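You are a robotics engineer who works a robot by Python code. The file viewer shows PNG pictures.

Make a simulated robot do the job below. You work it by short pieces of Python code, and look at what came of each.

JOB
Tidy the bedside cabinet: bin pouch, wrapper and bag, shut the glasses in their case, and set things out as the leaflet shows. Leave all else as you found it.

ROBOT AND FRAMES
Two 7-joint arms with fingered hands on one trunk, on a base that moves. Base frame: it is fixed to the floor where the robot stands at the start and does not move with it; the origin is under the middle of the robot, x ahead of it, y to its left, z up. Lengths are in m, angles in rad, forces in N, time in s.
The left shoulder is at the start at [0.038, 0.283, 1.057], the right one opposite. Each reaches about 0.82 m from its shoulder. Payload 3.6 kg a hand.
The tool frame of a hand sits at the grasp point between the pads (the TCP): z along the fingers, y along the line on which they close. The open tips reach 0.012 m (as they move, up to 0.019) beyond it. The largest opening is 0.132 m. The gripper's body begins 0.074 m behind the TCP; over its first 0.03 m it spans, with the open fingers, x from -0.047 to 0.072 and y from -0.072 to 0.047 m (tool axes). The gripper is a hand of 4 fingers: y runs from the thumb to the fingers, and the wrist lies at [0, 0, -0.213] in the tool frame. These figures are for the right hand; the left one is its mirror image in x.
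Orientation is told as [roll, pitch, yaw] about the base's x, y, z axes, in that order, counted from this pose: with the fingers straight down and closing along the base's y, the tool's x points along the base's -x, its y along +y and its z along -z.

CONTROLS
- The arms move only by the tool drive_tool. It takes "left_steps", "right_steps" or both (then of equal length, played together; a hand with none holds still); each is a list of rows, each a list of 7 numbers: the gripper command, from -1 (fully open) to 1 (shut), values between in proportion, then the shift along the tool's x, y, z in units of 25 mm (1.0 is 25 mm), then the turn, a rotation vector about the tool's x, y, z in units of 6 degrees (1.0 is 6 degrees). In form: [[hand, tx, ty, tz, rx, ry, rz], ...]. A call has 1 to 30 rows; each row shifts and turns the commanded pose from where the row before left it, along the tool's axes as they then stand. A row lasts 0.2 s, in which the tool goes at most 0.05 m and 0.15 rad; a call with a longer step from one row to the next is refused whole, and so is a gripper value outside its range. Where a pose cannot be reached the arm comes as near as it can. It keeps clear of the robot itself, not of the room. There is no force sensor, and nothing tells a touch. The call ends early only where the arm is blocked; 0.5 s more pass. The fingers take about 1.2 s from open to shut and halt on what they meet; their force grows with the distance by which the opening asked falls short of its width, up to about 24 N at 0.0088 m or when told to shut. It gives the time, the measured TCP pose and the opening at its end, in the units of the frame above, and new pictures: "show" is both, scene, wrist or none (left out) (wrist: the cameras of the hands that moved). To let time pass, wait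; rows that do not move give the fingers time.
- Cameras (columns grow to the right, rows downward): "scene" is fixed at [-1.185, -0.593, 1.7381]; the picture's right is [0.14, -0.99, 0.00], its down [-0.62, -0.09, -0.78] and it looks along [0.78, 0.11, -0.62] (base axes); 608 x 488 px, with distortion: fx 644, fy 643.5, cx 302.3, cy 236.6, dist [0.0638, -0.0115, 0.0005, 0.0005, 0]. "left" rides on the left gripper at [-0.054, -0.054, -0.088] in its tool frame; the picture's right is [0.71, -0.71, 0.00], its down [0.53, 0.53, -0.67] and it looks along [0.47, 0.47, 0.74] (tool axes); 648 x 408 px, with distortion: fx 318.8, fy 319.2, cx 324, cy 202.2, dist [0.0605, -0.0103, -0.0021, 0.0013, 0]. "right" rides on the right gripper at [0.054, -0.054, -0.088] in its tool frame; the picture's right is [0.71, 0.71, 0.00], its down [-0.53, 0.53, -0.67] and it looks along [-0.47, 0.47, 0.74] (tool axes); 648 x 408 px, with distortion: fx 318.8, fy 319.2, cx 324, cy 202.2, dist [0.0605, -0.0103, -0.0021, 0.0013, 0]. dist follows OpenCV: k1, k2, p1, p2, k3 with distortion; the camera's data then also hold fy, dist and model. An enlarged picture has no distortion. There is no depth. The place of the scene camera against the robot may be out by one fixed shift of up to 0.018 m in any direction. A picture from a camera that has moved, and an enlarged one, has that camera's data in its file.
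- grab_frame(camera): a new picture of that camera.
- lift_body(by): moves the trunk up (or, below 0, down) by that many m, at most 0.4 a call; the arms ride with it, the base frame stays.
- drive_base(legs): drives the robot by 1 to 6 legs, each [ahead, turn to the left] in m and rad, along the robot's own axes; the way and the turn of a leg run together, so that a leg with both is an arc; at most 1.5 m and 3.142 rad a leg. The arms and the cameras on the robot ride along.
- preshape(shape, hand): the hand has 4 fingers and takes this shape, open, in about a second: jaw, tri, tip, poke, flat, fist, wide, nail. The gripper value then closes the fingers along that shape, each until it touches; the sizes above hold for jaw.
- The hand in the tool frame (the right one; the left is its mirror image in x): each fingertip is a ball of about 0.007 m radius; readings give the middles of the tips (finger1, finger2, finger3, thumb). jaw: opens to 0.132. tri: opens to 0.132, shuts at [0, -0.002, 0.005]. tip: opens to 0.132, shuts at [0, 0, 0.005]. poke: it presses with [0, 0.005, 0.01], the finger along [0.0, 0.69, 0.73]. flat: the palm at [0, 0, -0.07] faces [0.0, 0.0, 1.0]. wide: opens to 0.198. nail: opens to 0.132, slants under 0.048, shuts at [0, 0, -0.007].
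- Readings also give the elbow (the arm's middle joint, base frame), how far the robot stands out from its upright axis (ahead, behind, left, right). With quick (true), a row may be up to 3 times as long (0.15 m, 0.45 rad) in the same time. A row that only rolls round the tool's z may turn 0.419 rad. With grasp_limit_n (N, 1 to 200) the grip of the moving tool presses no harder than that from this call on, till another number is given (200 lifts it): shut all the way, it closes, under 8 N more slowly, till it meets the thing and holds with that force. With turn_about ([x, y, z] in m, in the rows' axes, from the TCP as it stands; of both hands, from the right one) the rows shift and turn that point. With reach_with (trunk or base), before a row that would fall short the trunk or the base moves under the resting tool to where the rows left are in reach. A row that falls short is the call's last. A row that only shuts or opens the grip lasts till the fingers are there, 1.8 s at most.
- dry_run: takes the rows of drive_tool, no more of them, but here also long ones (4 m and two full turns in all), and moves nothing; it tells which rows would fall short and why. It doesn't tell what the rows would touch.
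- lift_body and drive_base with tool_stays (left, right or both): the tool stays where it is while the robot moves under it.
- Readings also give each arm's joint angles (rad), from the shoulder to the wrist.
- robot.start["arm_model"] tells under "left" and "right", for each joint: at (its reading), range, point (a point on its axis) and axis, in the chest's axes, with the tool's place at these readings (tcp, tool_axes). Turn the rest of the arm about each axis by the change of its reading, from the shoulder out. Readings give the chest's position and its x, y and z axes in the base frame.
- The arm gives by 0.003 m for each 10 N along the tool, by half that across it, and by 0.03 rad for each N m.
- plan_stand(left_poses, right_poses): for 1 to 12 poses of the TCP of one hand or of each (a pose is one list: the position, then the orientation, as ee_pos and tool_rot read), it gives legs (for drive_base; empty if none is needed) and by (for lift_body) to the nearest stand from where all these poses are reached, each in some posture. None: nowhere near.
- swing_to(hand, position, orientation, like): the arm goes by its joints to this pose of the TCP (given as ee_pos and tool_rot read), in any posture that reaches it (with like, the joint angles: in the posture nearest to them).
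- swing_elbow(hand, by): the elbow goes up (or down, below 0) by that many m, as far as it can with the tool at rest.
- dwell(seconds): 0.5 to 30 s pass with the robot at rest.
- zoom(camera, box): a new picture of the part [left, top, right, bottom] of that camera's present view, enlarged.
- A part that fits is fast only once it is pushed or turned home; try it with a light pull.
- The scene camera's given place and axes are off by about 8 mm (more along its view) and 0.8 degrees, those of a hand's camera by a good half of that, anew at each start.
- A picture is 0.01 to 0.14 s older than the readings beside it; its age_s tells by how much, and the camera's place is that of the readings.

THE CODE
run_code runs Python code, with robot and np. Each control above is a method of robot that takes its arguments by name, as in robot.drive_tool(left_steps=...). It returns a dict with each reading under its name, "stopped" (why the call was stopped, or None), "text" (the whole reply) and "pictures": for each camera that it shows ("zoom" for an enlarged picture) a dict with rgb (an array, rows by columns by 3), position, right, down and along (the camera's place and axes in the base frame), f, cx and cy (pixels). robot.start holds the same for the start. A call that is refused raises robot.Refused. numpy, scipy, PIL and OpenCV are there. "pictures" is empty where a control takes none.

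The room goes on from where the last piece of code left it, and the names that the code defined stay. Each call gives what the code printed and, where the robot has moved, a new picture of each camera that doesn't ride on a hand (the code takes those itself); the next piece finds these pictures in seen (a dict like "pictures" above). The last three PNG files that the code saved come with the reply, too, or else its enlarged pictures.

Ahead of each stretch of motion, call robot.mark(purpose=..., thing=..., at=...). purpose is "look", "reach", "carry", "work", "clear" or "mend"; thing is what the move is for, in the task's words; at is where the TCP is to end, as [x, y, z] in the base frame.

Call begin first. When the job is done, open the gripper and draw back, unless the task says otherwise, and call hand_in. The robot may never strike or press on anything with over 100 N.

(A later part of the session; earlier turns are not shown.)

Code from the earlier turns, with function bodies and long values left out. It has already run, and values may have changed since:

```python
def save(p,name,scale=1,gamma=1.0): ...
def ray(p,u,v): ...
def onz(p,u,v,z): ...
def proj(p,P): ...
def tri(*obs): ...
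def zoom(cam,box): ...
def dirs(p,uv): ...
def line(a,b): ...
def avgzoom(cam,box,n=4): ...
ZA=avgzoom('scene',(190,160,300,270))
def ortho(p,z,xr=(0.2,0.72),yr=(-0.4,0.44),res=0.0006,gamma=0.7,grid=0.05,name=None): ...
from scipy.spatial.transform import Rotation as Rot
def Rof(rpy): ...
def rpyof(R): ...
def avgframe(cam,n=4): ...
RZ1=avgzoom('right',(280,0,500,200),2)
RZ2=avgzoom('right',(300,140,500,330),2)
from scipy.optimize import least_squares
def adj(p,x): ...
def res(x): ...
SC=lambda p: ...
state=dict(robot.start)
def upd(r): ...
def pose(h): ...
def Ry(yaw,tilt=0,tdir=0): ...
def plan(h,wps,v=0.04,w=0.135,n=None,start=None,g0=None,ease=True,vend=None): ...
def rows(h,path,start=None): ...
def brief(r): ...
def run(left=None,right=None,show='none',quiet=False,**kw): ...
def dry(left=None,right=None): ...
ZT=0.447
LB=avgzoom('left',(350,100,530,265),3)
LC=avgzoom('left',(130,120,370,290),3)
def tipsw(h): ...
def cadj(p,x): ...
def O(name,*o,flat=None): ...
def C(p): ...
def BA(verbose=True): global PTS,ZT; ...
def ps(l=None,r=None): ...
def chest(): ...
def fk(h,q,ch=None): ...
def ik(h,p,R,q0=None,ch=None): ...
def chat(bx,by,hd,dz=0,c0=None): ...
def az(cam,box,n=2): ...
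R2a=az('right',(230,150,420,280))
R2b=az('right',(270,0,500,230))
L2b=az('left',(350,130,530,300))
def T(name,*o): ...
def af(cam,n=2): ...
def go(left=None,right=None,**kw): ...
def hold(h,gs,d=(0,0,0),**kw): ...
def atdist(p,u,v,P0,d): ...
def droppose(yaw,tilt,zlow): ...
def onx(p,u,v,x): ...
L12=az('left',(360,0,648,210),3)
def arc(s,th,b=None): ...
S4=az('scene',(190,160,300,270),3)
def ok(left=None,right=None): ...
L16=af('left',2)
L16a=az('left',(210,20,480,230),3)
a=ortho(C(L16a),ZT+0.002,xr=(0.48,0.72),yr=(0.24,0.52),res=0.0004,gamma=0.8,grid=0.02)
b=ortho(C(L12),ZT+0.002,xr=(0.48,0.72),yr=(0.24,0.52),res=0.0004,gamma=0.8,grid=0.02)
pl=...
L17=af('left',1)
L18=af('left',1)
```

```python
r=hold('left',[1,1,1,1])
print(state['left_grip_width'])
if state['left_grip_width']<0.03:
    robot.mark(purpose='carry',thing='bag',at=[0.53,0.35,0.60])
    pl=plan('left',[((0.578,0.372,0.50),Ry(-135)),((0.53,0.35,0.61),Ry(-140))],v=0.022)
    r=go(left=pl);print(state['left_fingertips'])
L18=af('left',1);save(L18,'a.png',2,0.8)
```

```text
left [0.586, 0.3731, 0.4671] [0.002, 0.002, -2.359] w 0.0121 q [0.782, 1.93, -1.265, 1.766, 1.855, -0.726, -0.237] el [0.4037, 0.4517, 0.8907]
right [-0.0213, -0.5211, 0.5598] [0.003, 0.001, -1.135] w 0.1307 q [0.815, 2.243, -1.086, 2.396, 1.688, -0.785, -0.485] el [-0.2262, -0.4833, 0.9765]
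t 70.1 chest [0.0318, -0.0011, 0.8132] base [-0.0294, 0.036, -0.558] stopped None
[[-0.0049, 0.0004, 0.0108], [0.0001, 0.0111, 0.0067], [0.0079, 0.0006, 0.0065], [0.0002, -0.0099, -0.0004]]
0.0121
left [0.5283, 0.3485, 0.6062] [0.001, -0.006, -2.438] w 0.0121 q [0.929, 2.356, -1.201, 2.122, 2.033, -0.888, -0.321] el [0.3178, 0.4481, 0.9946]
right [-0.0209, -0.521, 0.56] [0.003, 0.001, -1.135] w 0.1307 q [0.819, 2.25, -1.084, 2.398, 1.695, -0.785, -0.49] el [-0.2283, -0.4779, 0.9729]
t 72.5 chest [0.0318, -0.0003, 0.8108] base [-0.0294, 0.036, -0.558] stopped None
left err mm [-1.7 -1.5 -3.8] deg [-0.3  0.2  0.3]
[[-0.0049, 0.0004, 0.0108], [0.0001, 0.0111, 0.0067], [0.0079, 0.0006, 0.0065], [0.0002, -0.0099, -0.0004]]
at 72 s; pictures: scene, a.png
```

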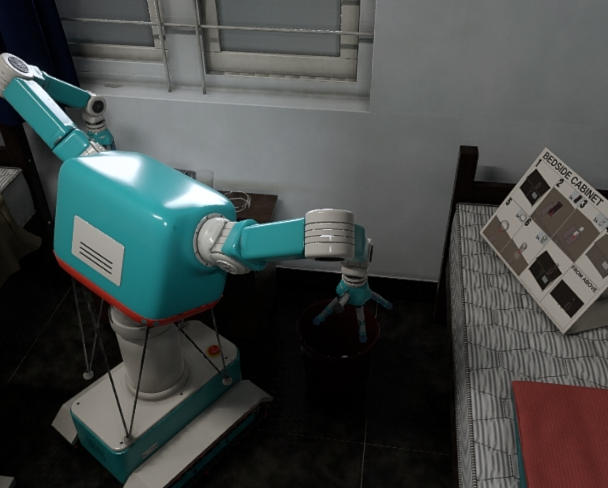

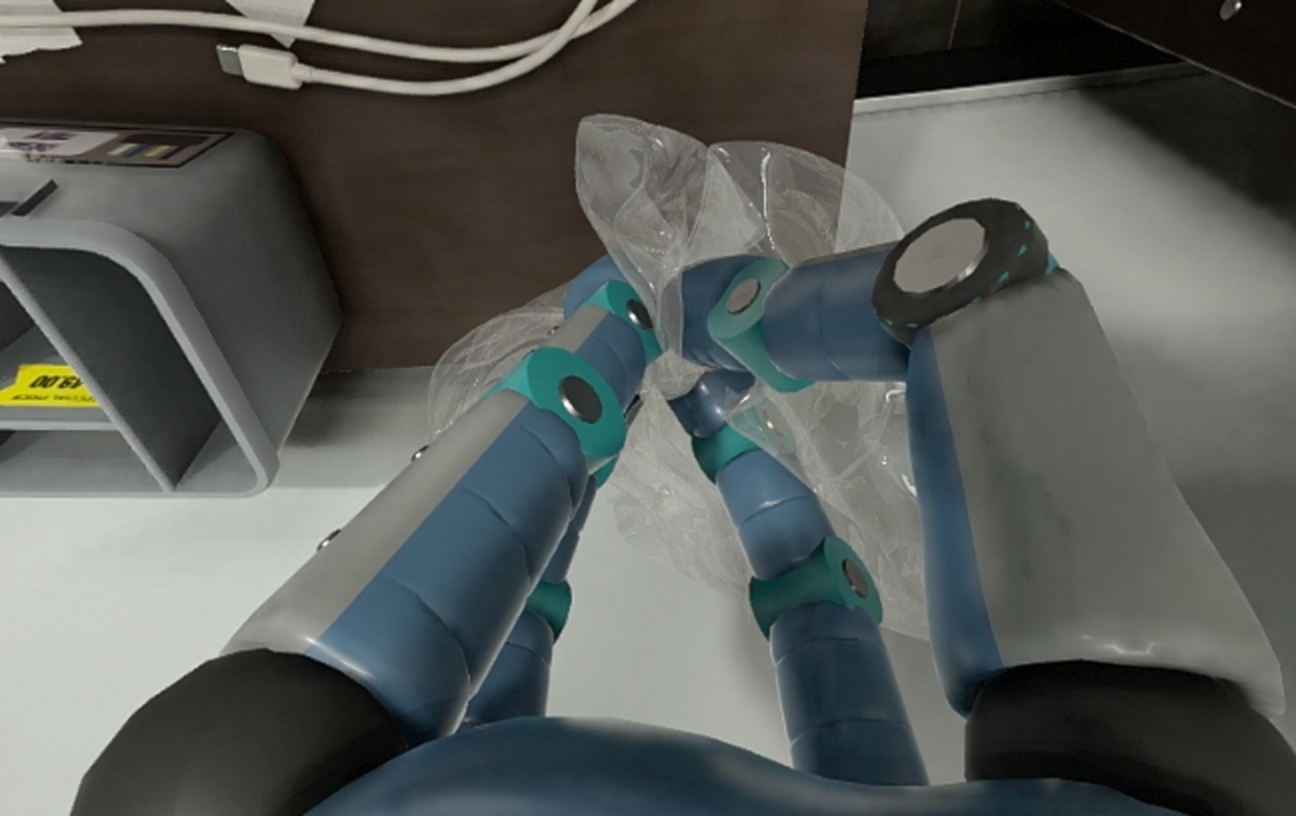

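```python
for tilt,tgt in ((52,(0.208,-0.435,0.39)),(55,(0.21,-0.432,0.395)),(50,(0.213,-0.425,0.395)),(50,(0.215,-0.432,0.41))):
    Rdrop=Ry(-235,tilt,-100)
    pl=plan('left',[((0.49,0.20,0.66),Ry(-160,8,0)),((0.46,-0.10,0.655),Ry(-190,22,-45)),((0.28,-0.38,0.56),Ry(-222,42,-90)),(tgt,Rdrop)],v=0.042)
    if ok(left=pl): print(tilt,tgt,len(pl));break
robot.mark(purpose='carry',thing='bag',at=list(tgt))
r=go(left=pl)
S6=az('scene',(240,190,410,400),2);save(S6,'a.png',1.8,0.5)
R15=af('right',2);save(R15,'b.png',2,0.55)
```

```text
55 (0.21, -0.432, 0.395) 26
left [0.2103, -0.4305, 0.3922] [0.787, 0.62, 2.44] w 0.0121 q [1.253, -0.12, -1.374, 0.956, 0.405, -0.391, -0.225] el [0.3242, 0.0009, 0.6108]
right [-0.0209, -0.5211, 0.5599] [0.001, 0.001, -1.135] w 0.1307 q [0.815, 2.244, -1.084, 2.396, 1.689, -0.785, -0.487] el [-0.2283, -0.4779, 0.9729]
t 79.1 chest [0.031, -0.0006, 0.8109] base [-0.0294, 0.036, -0.558] stopped None
left err mm [ 0.3  1.5 -2.8] deg [ 0.  -0.2 -0.3]
at 79 s; pictures: scene, a.png, b.png
```

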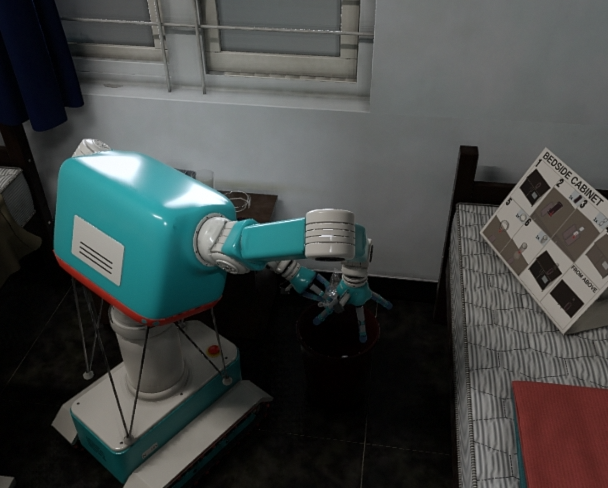

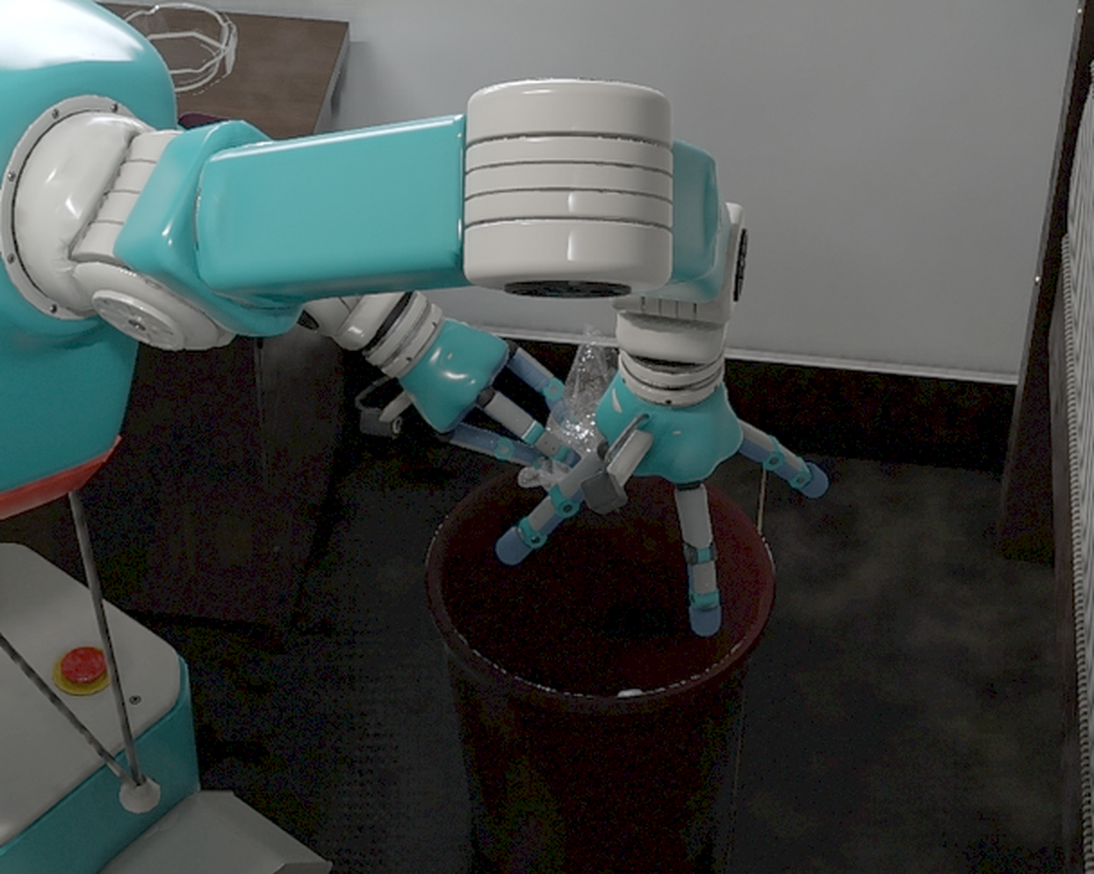

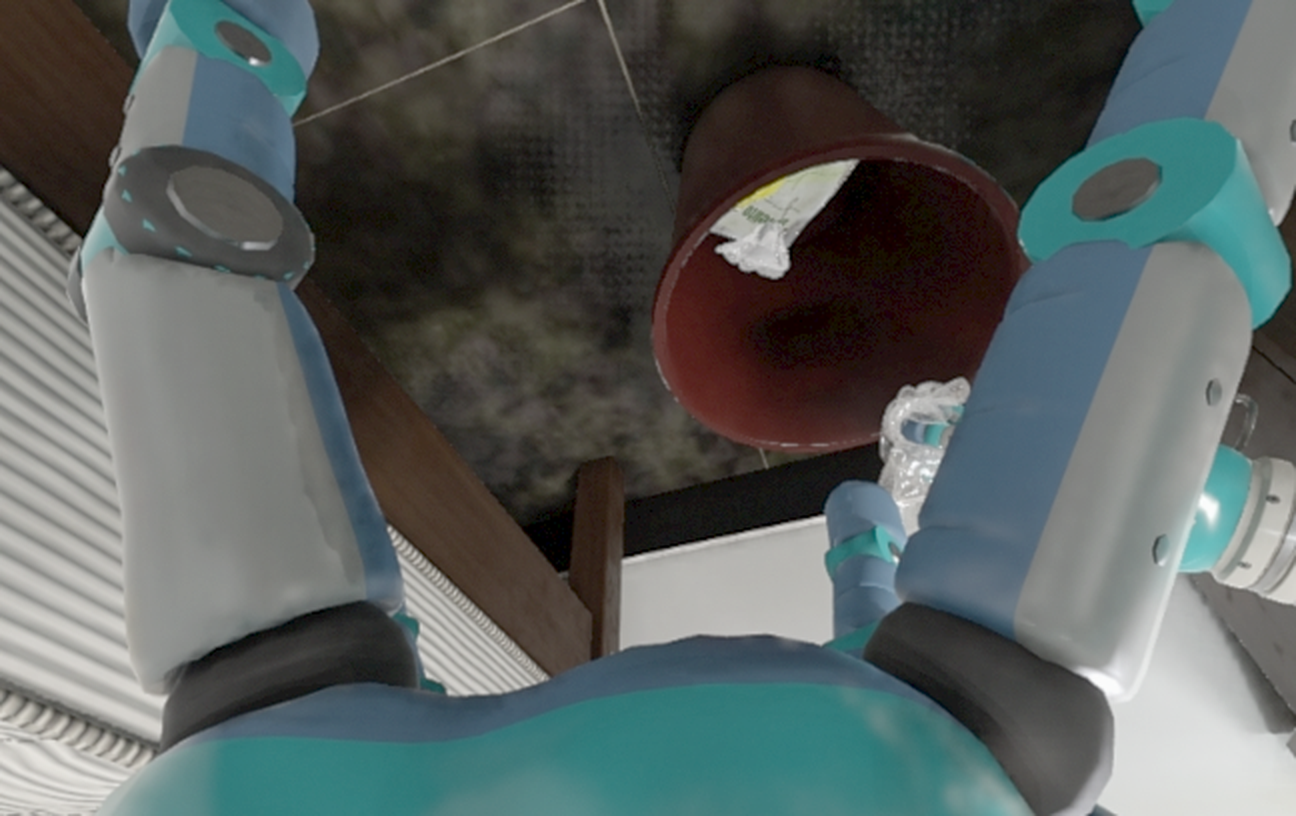

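```python
robot.mark(purpose='clear',thing='bag',at=list(tgt))
r=hold('left',[-1])
S6=az('scene',(240,190,410,400),2);save(S6,'a.png',1.5,0.5)
R15=af('right',2);save(R15,'b.png',2,0.55)
```

```text
left [0.2103, -0.4305, 0.3927] [0.786, 0.618, 2.439] w 0.1315 q [1.255, -0.119, -1.374, 0.958, 0.405, -0.394, -0.225] el [0.3242, 0.0009, 0.6108]
right [-0.0209, -0.5211, 0.5599] [0.003, 0.001, -1.135] w 0.1307 q [0.815, 2.244, -1.084, 2.396, 1.691, -0.785, -0.487] el [-0.2283, -0.4779, 0.9729]
t 80.3 chest [0.0309, -0.0006, 0.8109] base [-0.0294, 0.036, -0.558] stopped None
[[-0.0726, 0.0003, 0.0052], [0.0001, 0.0731, 0.005], [0.0722, -0.0005, 0.0051], [-0.0001, -0.073, 0.005]]
at 81 s; pictures: scene, a.png, b.png
```

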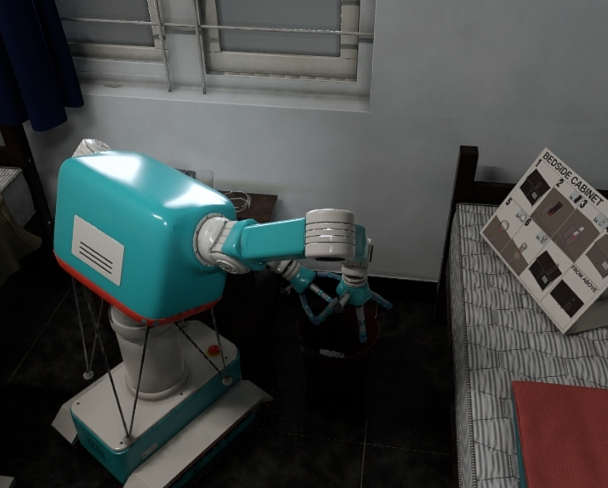

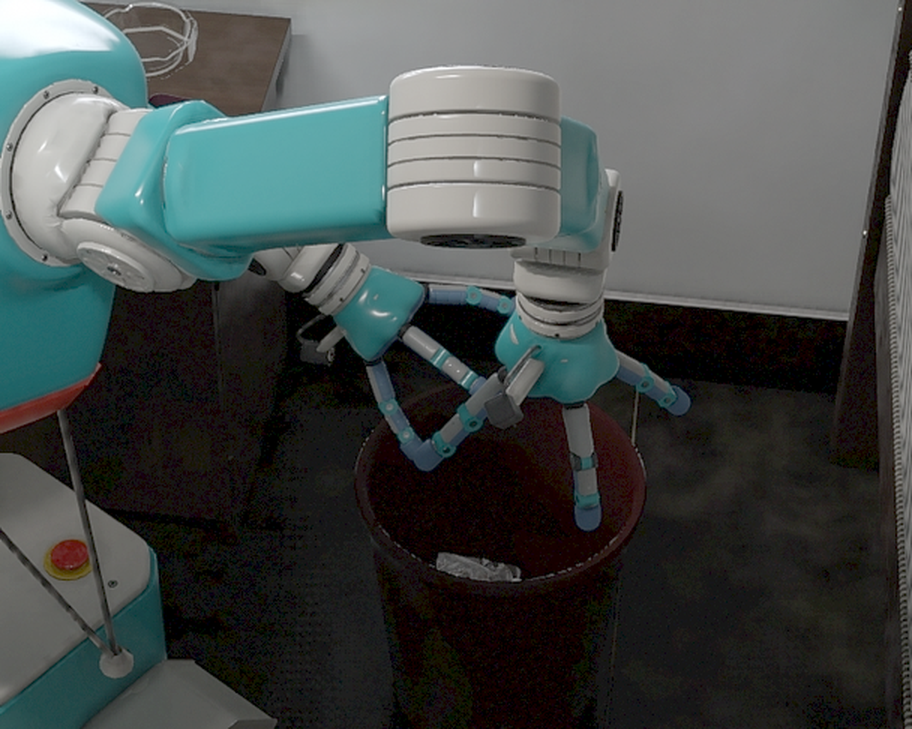

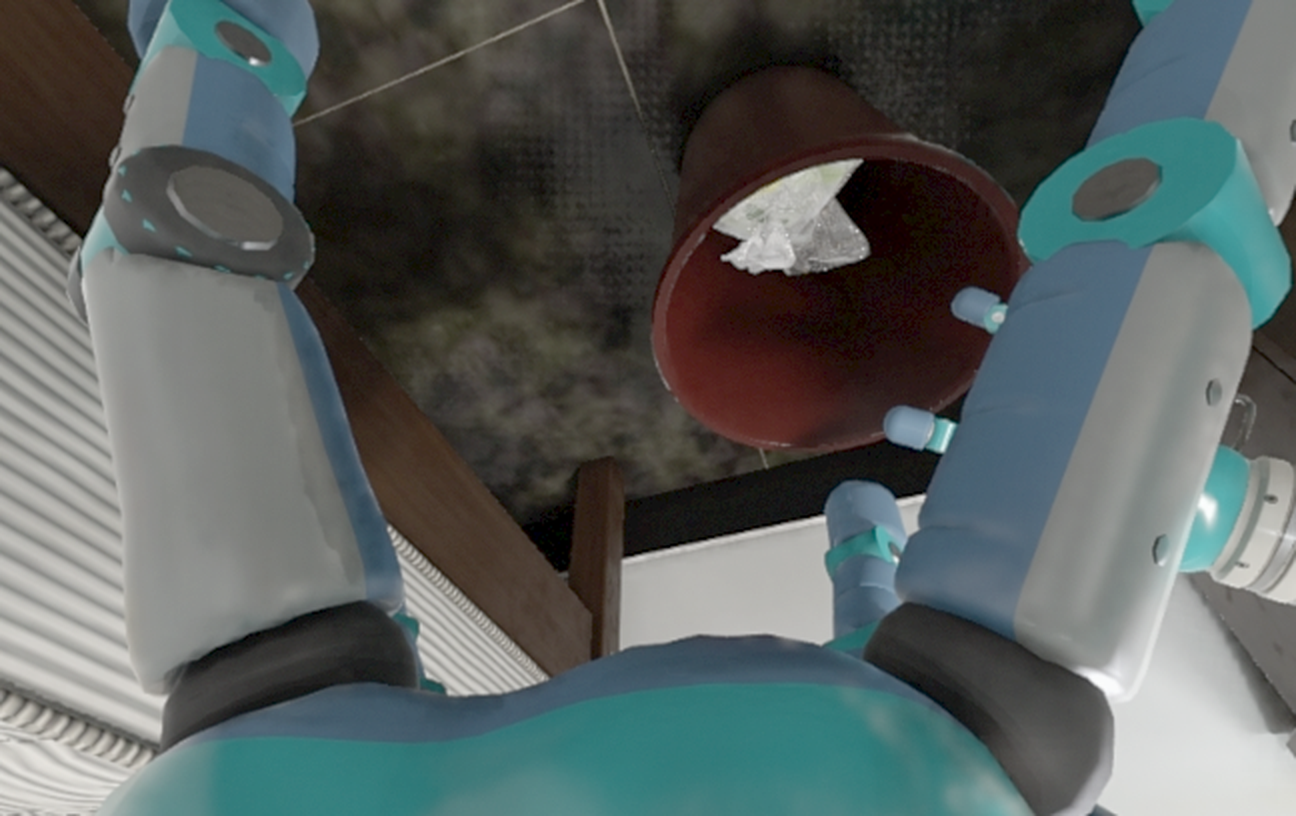

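```python
save(R2b,'a.png',2,0.55);save(R2a,'b.png',2,0.6)
a=ortho(C(RZ1),0.465,xr=(0.30,0.52),yr=(-0.18,0.08),res=0.0003,gamma=0.55,grid=0.02)
b=ortho(C(ZA),0.465,xr=(0.30,0.52),yr=(-0.18,0.08),res=0.0003,gamma=0.5,grid=0.02)
save(np.hstack([a,b]),'c.png')
```

```text
at 81 s; pictures: a.png, b.png, c.png
```

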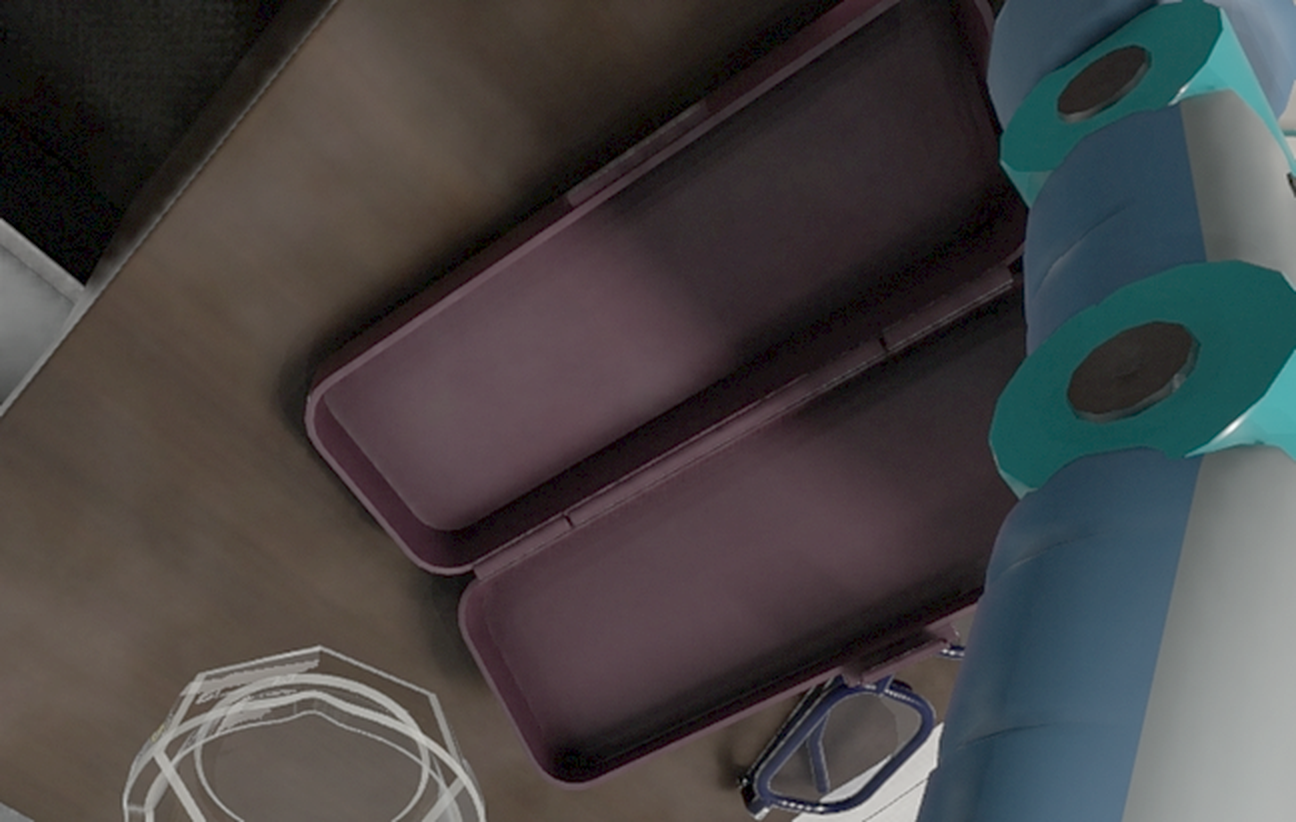

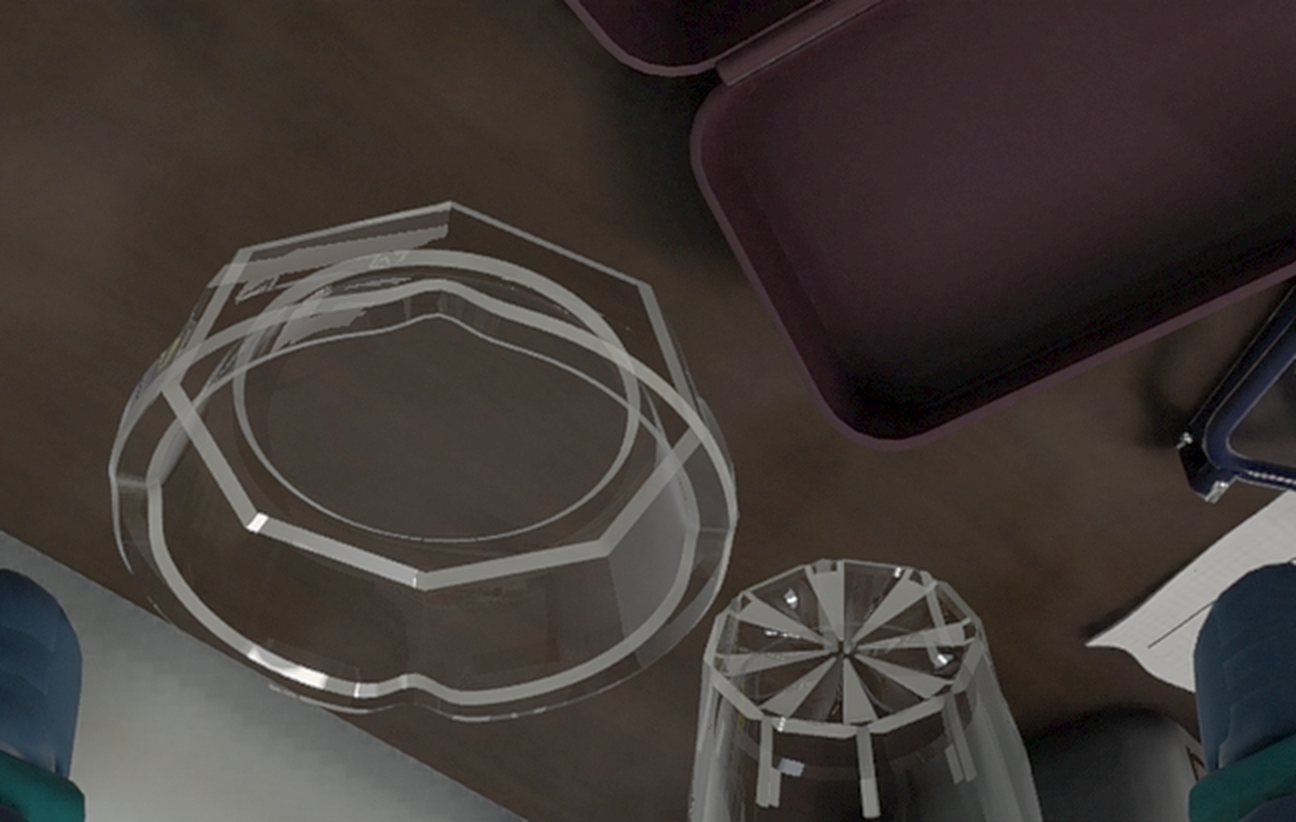

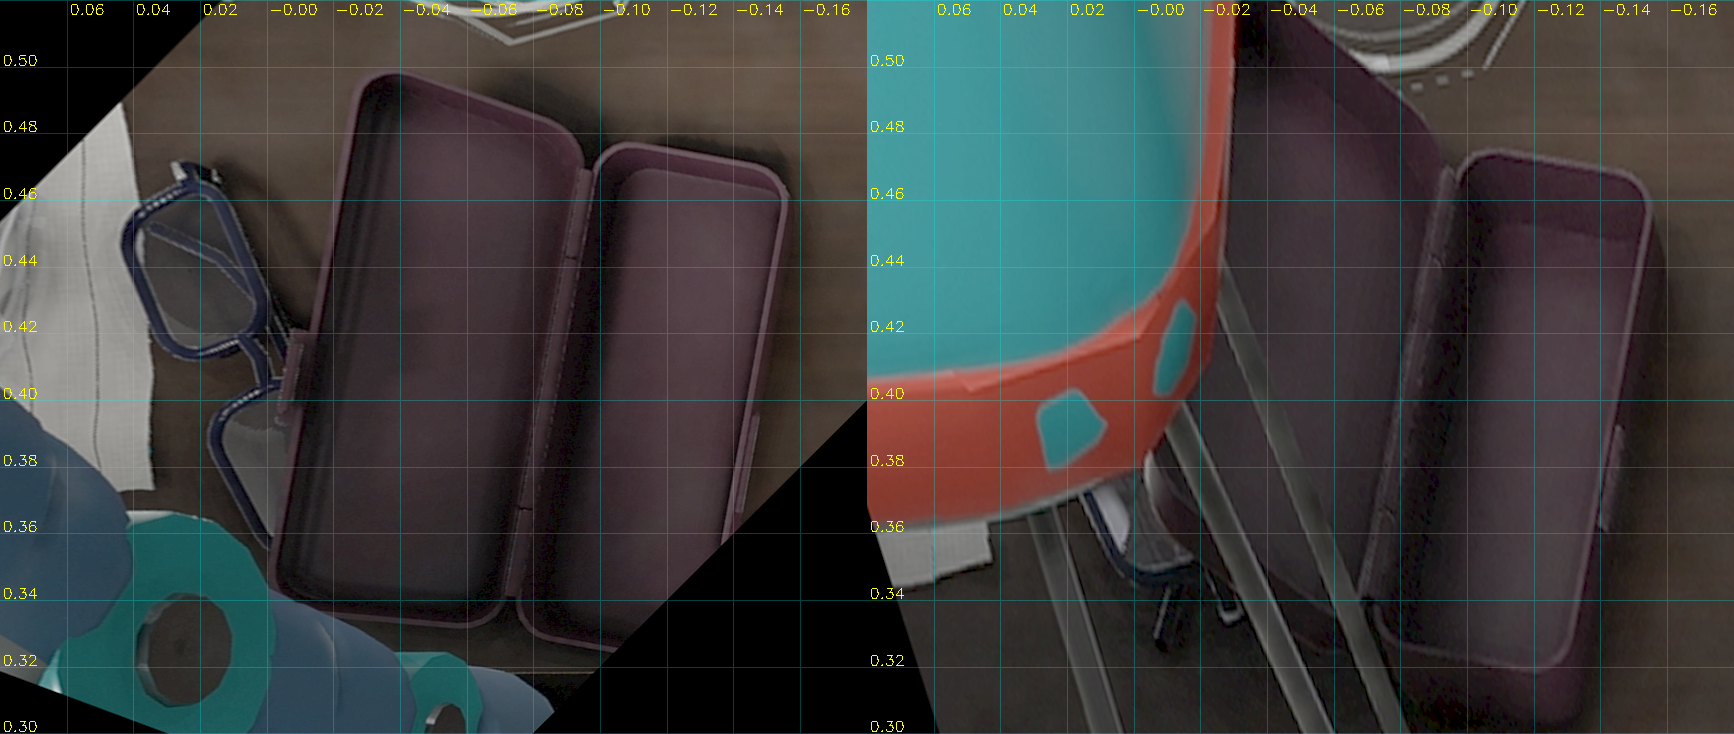

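```python
h1=T('hingeFar',(RZ1,2,512,433),(R2b,2,569,520),(ZA,2,505,549))
h2=T('hingeNear',(RZ1,2,803,253),(R2b,2,883,344),(ZA,2,414,672))
T('latch1',(RZ1,2,776,584),(R2b,2,847,684));T('latch2',(RZ1,2,878,531),(R2b,2,957,637))
T('lidcorner',(RZ1,2,515,698),(R2b,2,575,787))
T('bridge',(RZ1,2,820,612),(LC,2.4,297,271))
T('frame bottom',(RZ1,2,868,650),(R2b,2,930,715))
def fitcirc(obs,x0):
    def res(x):
        r=[]
        for p,s,pts in obs:
            for u,v in pts:
                P=onz(C(p),u/s,v/s,x[2]);r.append(np.hypot(*(P[:2]-x[:2]))-x[3])
        return np.array(r)*1000
    s=least_squares(res,x0);print(s.x,np.abs(s.fun).max());return s.x
TUM=fitcirc([(RZ2,2,[(337,615),(620,603),(480,526),(470,689),(370,560),(590,555),(380,668),(580,662)]),(LC,2.4,[(778,890),(750,820),(700,795),(745,945),(690,961)]),(S4,2,[(133,140),(335,125),(245,79),(225,189),(170,96),(305,92),(300,171)])],[0.556,0.03,0.57,0.036])
DISH=fitcirc([(R2a,2,[(112,480),(737,520),(500,718),(340,713),(170,618),(690,625)]),(RZ2,2,[(12,185),(381,200),(230,336),(130,332),(340,293)]),(ZA,2,[(657,345),(622,288)])],[0.555,-0.07,0.475,0.05])
for z in (0.444,0.448): print(z,np.mean([onz(C(R2a),u/2,v/2,z) for u,v in((450,203),(420,590),(243,250),(605,555),(646,286),(252,528))],0),np.linalg.norm(onz(C(R2a),450/2,203/2,z)-onz(C(R2a),420/2,590/2,z)))
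print('tumbler foot dia',np.linalg.norm(onz(C(R2a),705/2,660/2,0.447)-onz(C(R2a),985/2,640/2,0.447)))
T('tidy top corner',(LC,2.4,735,660),(RZ2,2,700,545));T('tidy notch',(LB,2.4,20,648),(L2b,2.4,30,703))
```

```text
hingeFar [ 0.4418 -0.0916  0.4659] [0.0002, 0.0002, 0.0001]
hingeNear [ 0.367  -0.0766  0.4642] [0.0005, 0.0006, 0.0006]
latch1 [ 0.4138 -0.031   0.4984] [0.0002, 0.0002]
latch2 [ 0.3889 -0.0281  0.5007] [0.0001, 0.0001]
lidcorner [ 0.4803 -0.0491  0.498 ] [0.0006, 0.0006]
bridge [0.4178 0.007  0.4663] [0.0008, 0.0008]
frame bottom [0.4155 0.035  0.4564] [0.0008, 0.0008]
[0.5556 0.0328 0.5643 0.0381] 3.145632188886131
[ 0.5649 -0.0673  0.4719  0.0526] 1.8225749670345779
0.444 [ 0.5646 -0.0672  0.444 ] 0.097535622584095
0.448 [ 0.5614 -0.0696  0.448 ] 0.09601918574635311
tumbler foot dia 0.055668691447556956
tidy top corner [0.5165 0.0836 0.5397] [0.0046, 0.0046]
tidy notch [0.5392 0.1801 0.5167] [0.0015, 0.0015]
at 81 s; pictures: none, as the robot has not moved
```

```python
def toolray(h,u,v):
    p=C(R15 if h=='right' else L18)
    return p
# right camera in the tool frame
pr_,Rr_=pose('right');pc=C(R15)
def tr(u,v,x):
    o,d=ray(pc,u/2,v/2);o=Rr_.T@(o-pr_);d=Rr_.T@d
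    return (o+d*(x-o[0])/d[0])[1:].round(4)
for x in (0.009,0.012):
    print('x',x)
    print(' open  r=.073 knuckle',tr(238,208,x),'distal',tr(246,42,x*0.8))
    print(' r=.046 knuckle',tr(168/1.5*2,152/1.5*2,x),'distal',tr(303/1.5*2,124/1.5*2,x*0.8))
    print(' r=.033 knuckle',tr(300,228,x),'distal',tr(470,215,x*0.8))
    print(' r=.007 knuckle',tr(445,293,x),'distal',tr(590,308,x*0.8))
a=ortho(C(LC),0.461,xr=(0.32,0.50),yr=(-0.06,0.08),res=0.0002,gamma=0.5,grid=0.02)
b=ortho(C(RZ1),0.461,xr=(0.32,0.50),yr=(-0.06,0.08),res=0.0002,gamma=0.55,grid=0.02)
save(np.hstack([a,b]),'c.png')
save(S6['rgb'][150:380,180:480],'a.png',4,0.6)
```

```text
x 0.009
 open  r=.073 knuckle [-0.0593 -0.0336] distal [-0.0697 -0.0064]
 r=.046 knuckle [-0.0602 -0.034 ] distal [-0.0507 -0.0059]
 r=.033 knuckle [-0.0549 -0.031 ] distal [-0.0409 -0.0053]
 r=.007 knuckle [-0.0405 -0.0261] distal [-0.0192 -0.0047]
x 0.012
 open  r=.073 knuckle [-0.0588 -0.0373] distal [-0.0688 -0.0106]
 r=.046 knuckle [-0.0597 -0.0377] distal [-0.0508 -0.0102]
 r=.033 knuckle [-0.0547 -0.0349] distal [-0.0415 -0.0096]
 r=.007 knuckle [-0.0413 -0.0303] distal [-0.0209 -0.0091]
at 81 s; pictures: c.png, a.png
```

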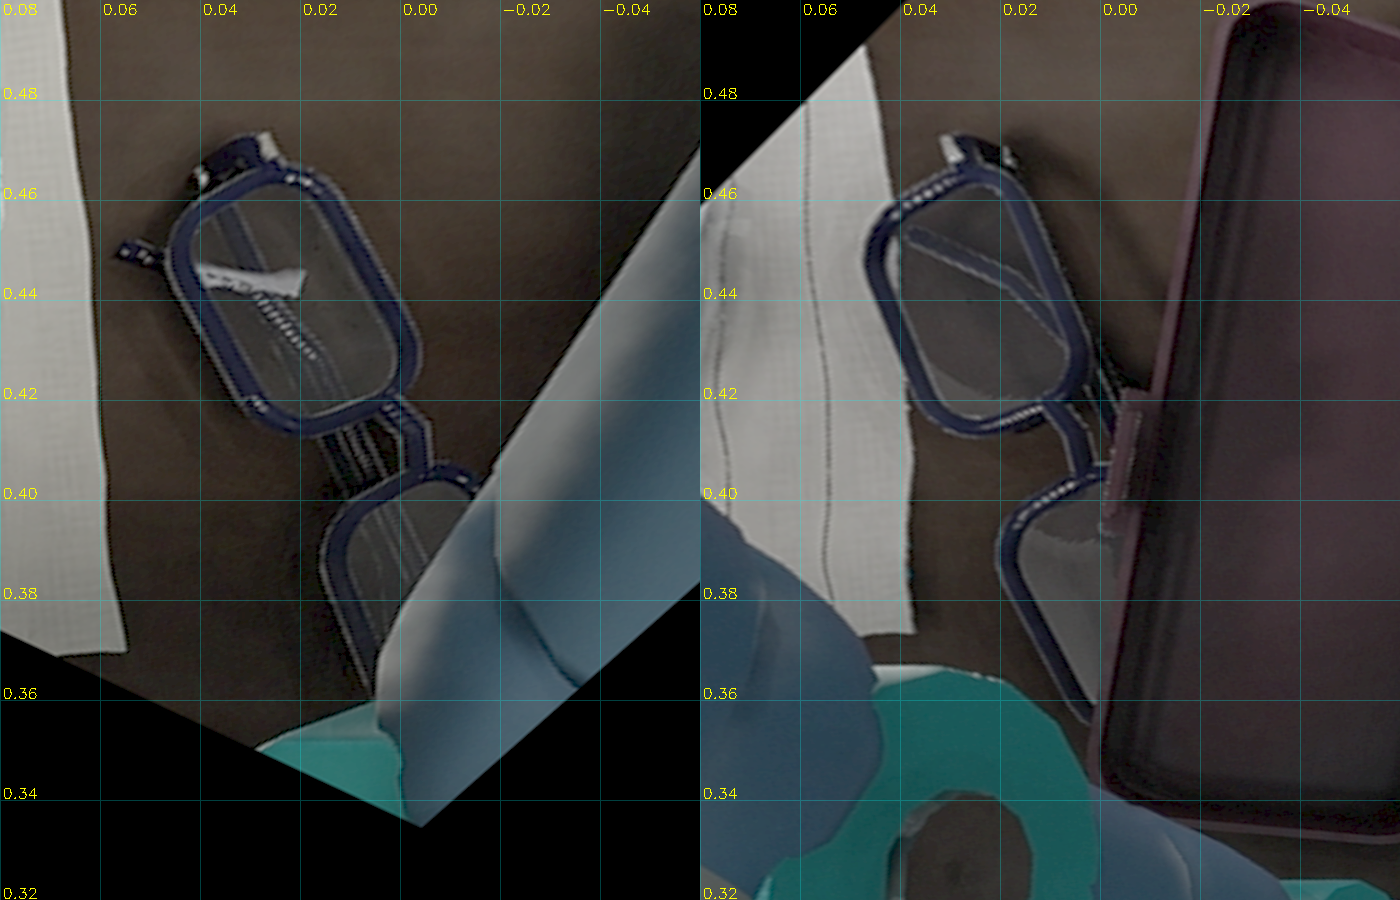

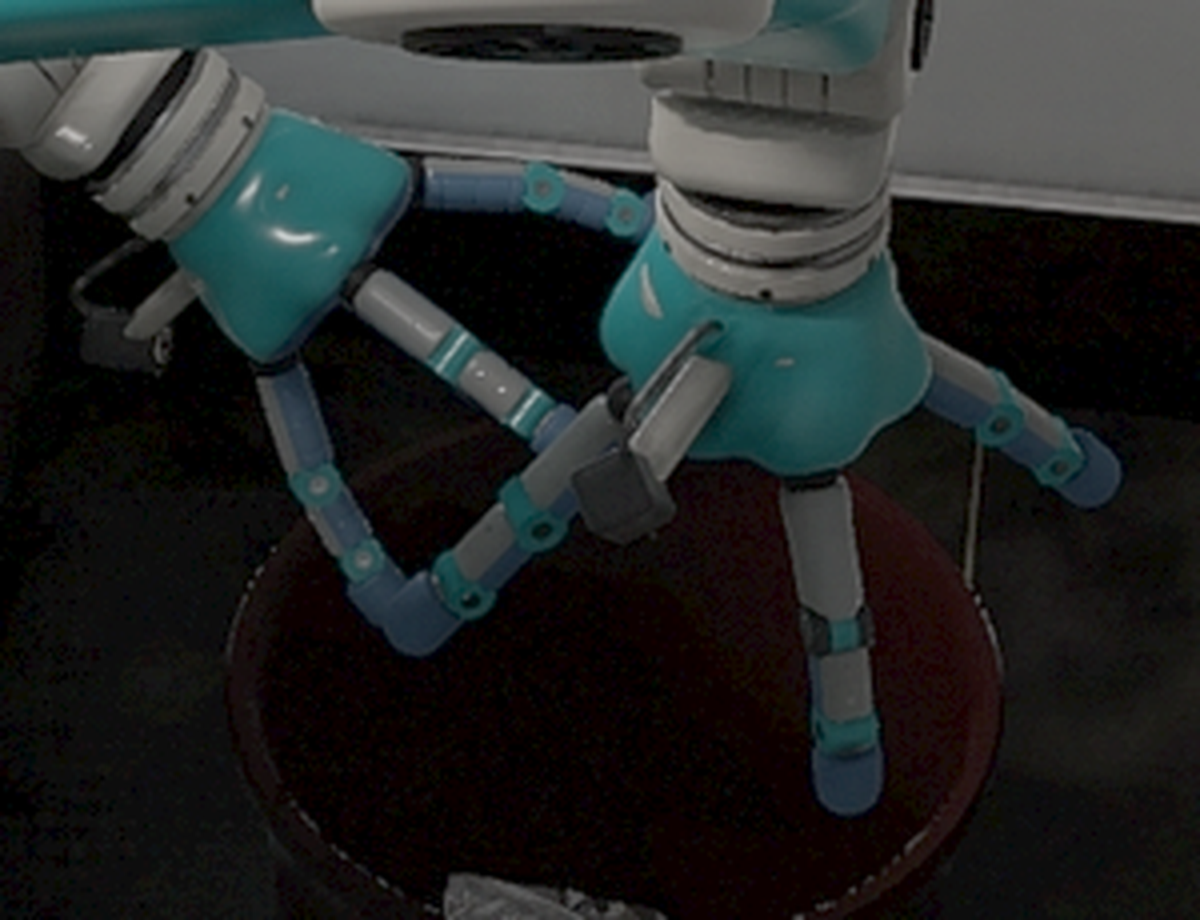

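```python
b0=np.array(state['robot x, y, heading']);b1=arc(0.038,0.54);print(b1)
def back(p,R):
    "pose now, that becomes (p,R) after the base move"
    Rz=Rot.from_euler('z',b0[2]-b1[2]).as_matrix()
    return Rz@(np.array(p)-[b1[0],b1[1],0])+[b0[0],b0[1],0],Rz@R
Lp=back((0.41,0.10,0.61),Ry(-153));Rp=back((0.40,-0.17,0.585),Ry(35));print(Lp[0],Rp[0])
pl=plan('left',[((0.28,-0.34,0.56),Ry(-215,38,-85),-1),(Lp[0],Lp[1],-1)],v=0.044,w=0.145)
pr=plan('right',[(Rp[0],Rp[1],-1)],n=len(pl)+1)
print(len(pl),len(pr),min(np.linalg.norm(a[0]-b[0]) for a,b in zip(pl,pr)))
dry(left=pl,right=pr)
```

```text
[ 0.0066  0.0253 -0.018 ]
[ 0.355  -0.1074  0.61  ] [ 0.2076 -0.3338  0.585 ]
13 14 0.23276684395077005
14 every row is in reach
left fingertips at the last pose, as now bent (base frame): [[0.282, -0.102, 0.604], [0.35, -0.18, 0.604], [0.427, -0.112, 0.604], [0.359, -0.034, 0.604]]
right fingertips at the last pose, as now bent (base frame): [[0.112, -0.338, 0.593], [0.202, -0.259, 0.579], [0.303, -0.325, 0.593], [0.212, -0.405, 0.579]]
at 81 s; pictures: scene
```

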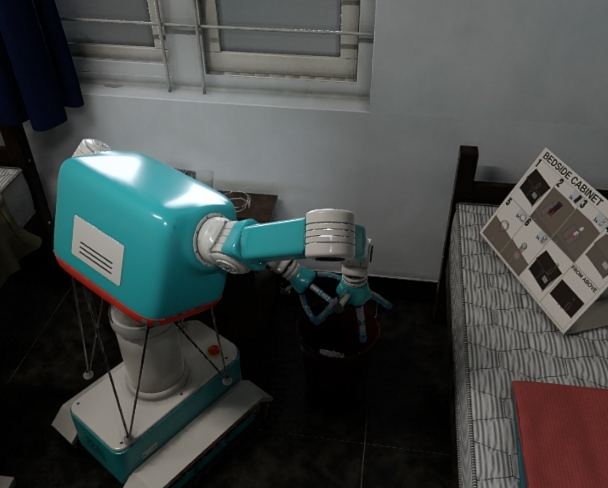

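```python
robot.mark(purpose='reach',thing='glasses and their case',at=[0.41,0.10,0.61])
r=go(left=pl,right=pr)
if r is not None and not r['stopped']:
    r=upd(robot.drive_base(legs=[[0.038,0.54]]));brief(r)
    L20=af('left',2);save(L20,'a.png',2,0.65);R20=af('right',2);save(R20,'b.png',2,0.65)
```

```text
left [0.3556, -0.1081, 0.609] [0.001, 0.001, 3.074] w 0.1312 q [1.628, 0.716, -1.077, 2.114, 1.501, -1.742, 0.635] el [0.5163, 0.1286, 0.7773]
right [0.2075, -0.3325, 0.5838] [-0.001, 0.006, 0.07] w 0.1307 q [1.358, 1.033, -0.923, 2.309, 1.461, -1.742, -0.677] el [0.0198, -0.5498, 0.7528]
t 83.8 chest [0.0313, -0.0008, 0.8104] base [-0.0294, 0.036, -0.558] stopped None
left err mm [ 0.6 -0.7 -1. ] deg [-0.1 -0.1  0.1]
right err mm [-0.1  1.3 -1.2] deg [-0.1  0.3 -0. ]
left [0.409, 0.0771, 0.6094] [0.002, 0.002, -2.657] w 0.1312 q [1.627, 0.717, -1.077, 2.117, 1.501, -1.742, 0.635] el [0.4247, 0.3621, 0.7768]
right [0.4026, -0.1932, 0.5845] [0.0, -0.001, 0.624] w 0.1307 q [1.36, 1.033, -0.923, 2.313, 1.456, -1.742, -0.674] el [0.3581, -0.4747, 0.7548]
t 86.3 chest [0.0786, -0.0037, 0.8108] base [0.0092, -0.0015, -0.005] stopped None
at 86 s; pictures: scene, a.png, b.png
```

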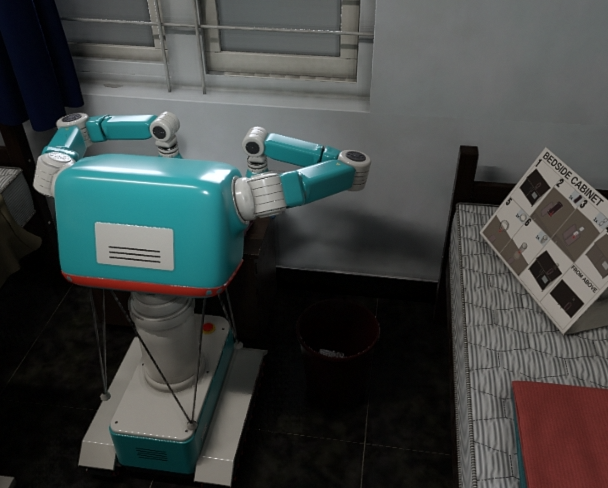

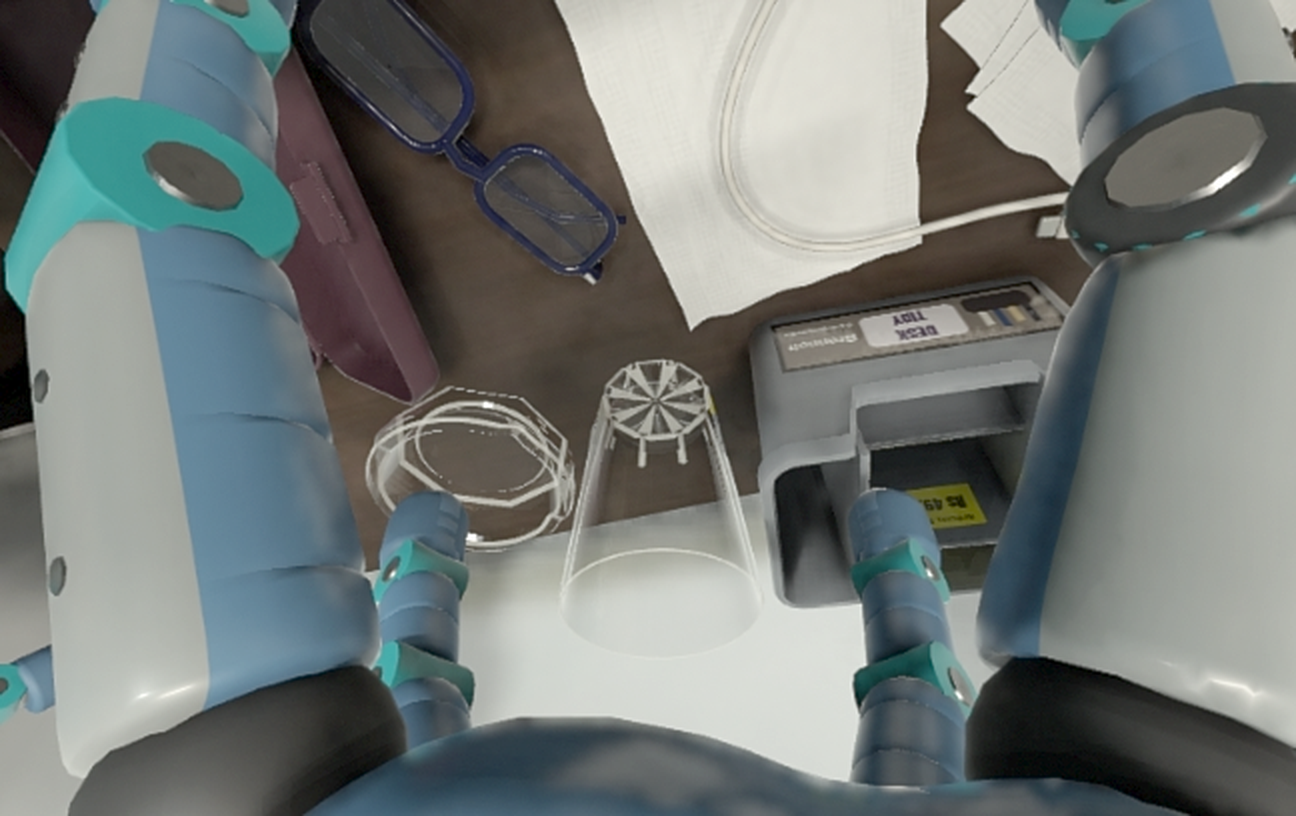

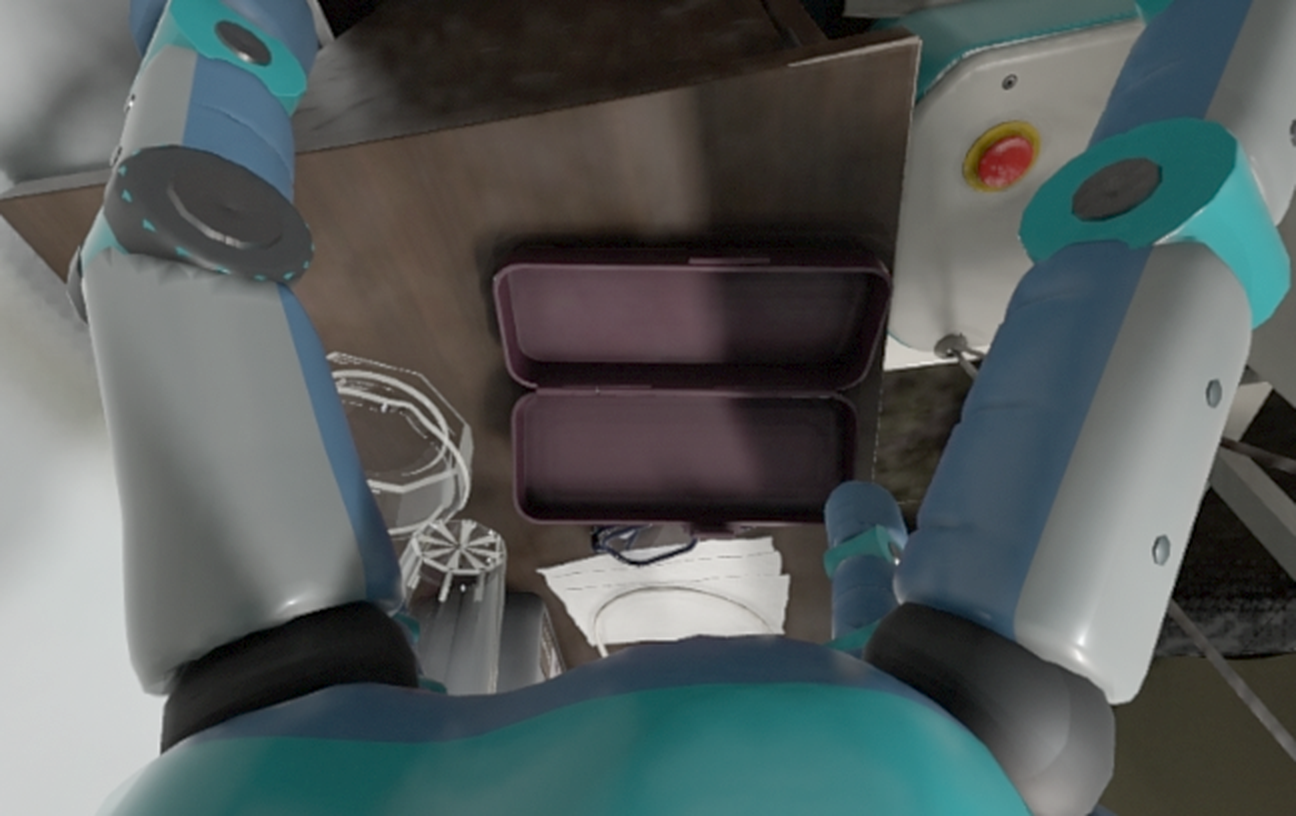

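```python
R20a=az('right',(225,100,465,290),3);L20a=az('left',(130,0,370,160),3);L20b=az('left',(170,165,400,335),3)
print('FR',onz(C(R20),920/2,41/2,ZT),PTS['FR'])
print('tfoot',onz(C(R20),461/2,548/2,0.448),onz(C(L20),656/2,401/2,0.448),T('tf',(R20,2,461,548),(L20,2,656,401)),PTS['tfoot'])
print('napkinR',T('n',(R20,2,536,571),(L20,2,691,331)),PTS['napkinR'])
a=ortho(C(R20a),0.464,xr=(0.30,0.50),yr=(-0.17,-0.01),res=0.00022,gamma=0.5,grid=0.02)
b=ortho(C(L20a),0.462,xr=(0.30,0.50),yr=(-0.08,0.08),res=0.00022,gamma=0.55,grid=0.02)
save(np.hstack([b,a]),'c.png');save(L20a,'a.png',2.2,0.55)
```

```text
FR [ 0.3144 -0.1984  0.444 ] [ 0.3154 -0.2007  0.444 ]
tf [0.5542 0.0352 0.4458] [0.0002, 0.0002]
tfoot [0.5529 0.0325 0.448 ] [0.5519 0.0358 0.448 ] [0.5542 0.0352 0.4458] [0.556  0.0309 0.448 ]
n [0.5154 0.0636 0.4478] [0.0003, 0.0003]
napkinR [0.5154 0.0636 0.4478] [0.52   0.0619 0.4477]
at 86 s; pictures: c.png, a.png
```

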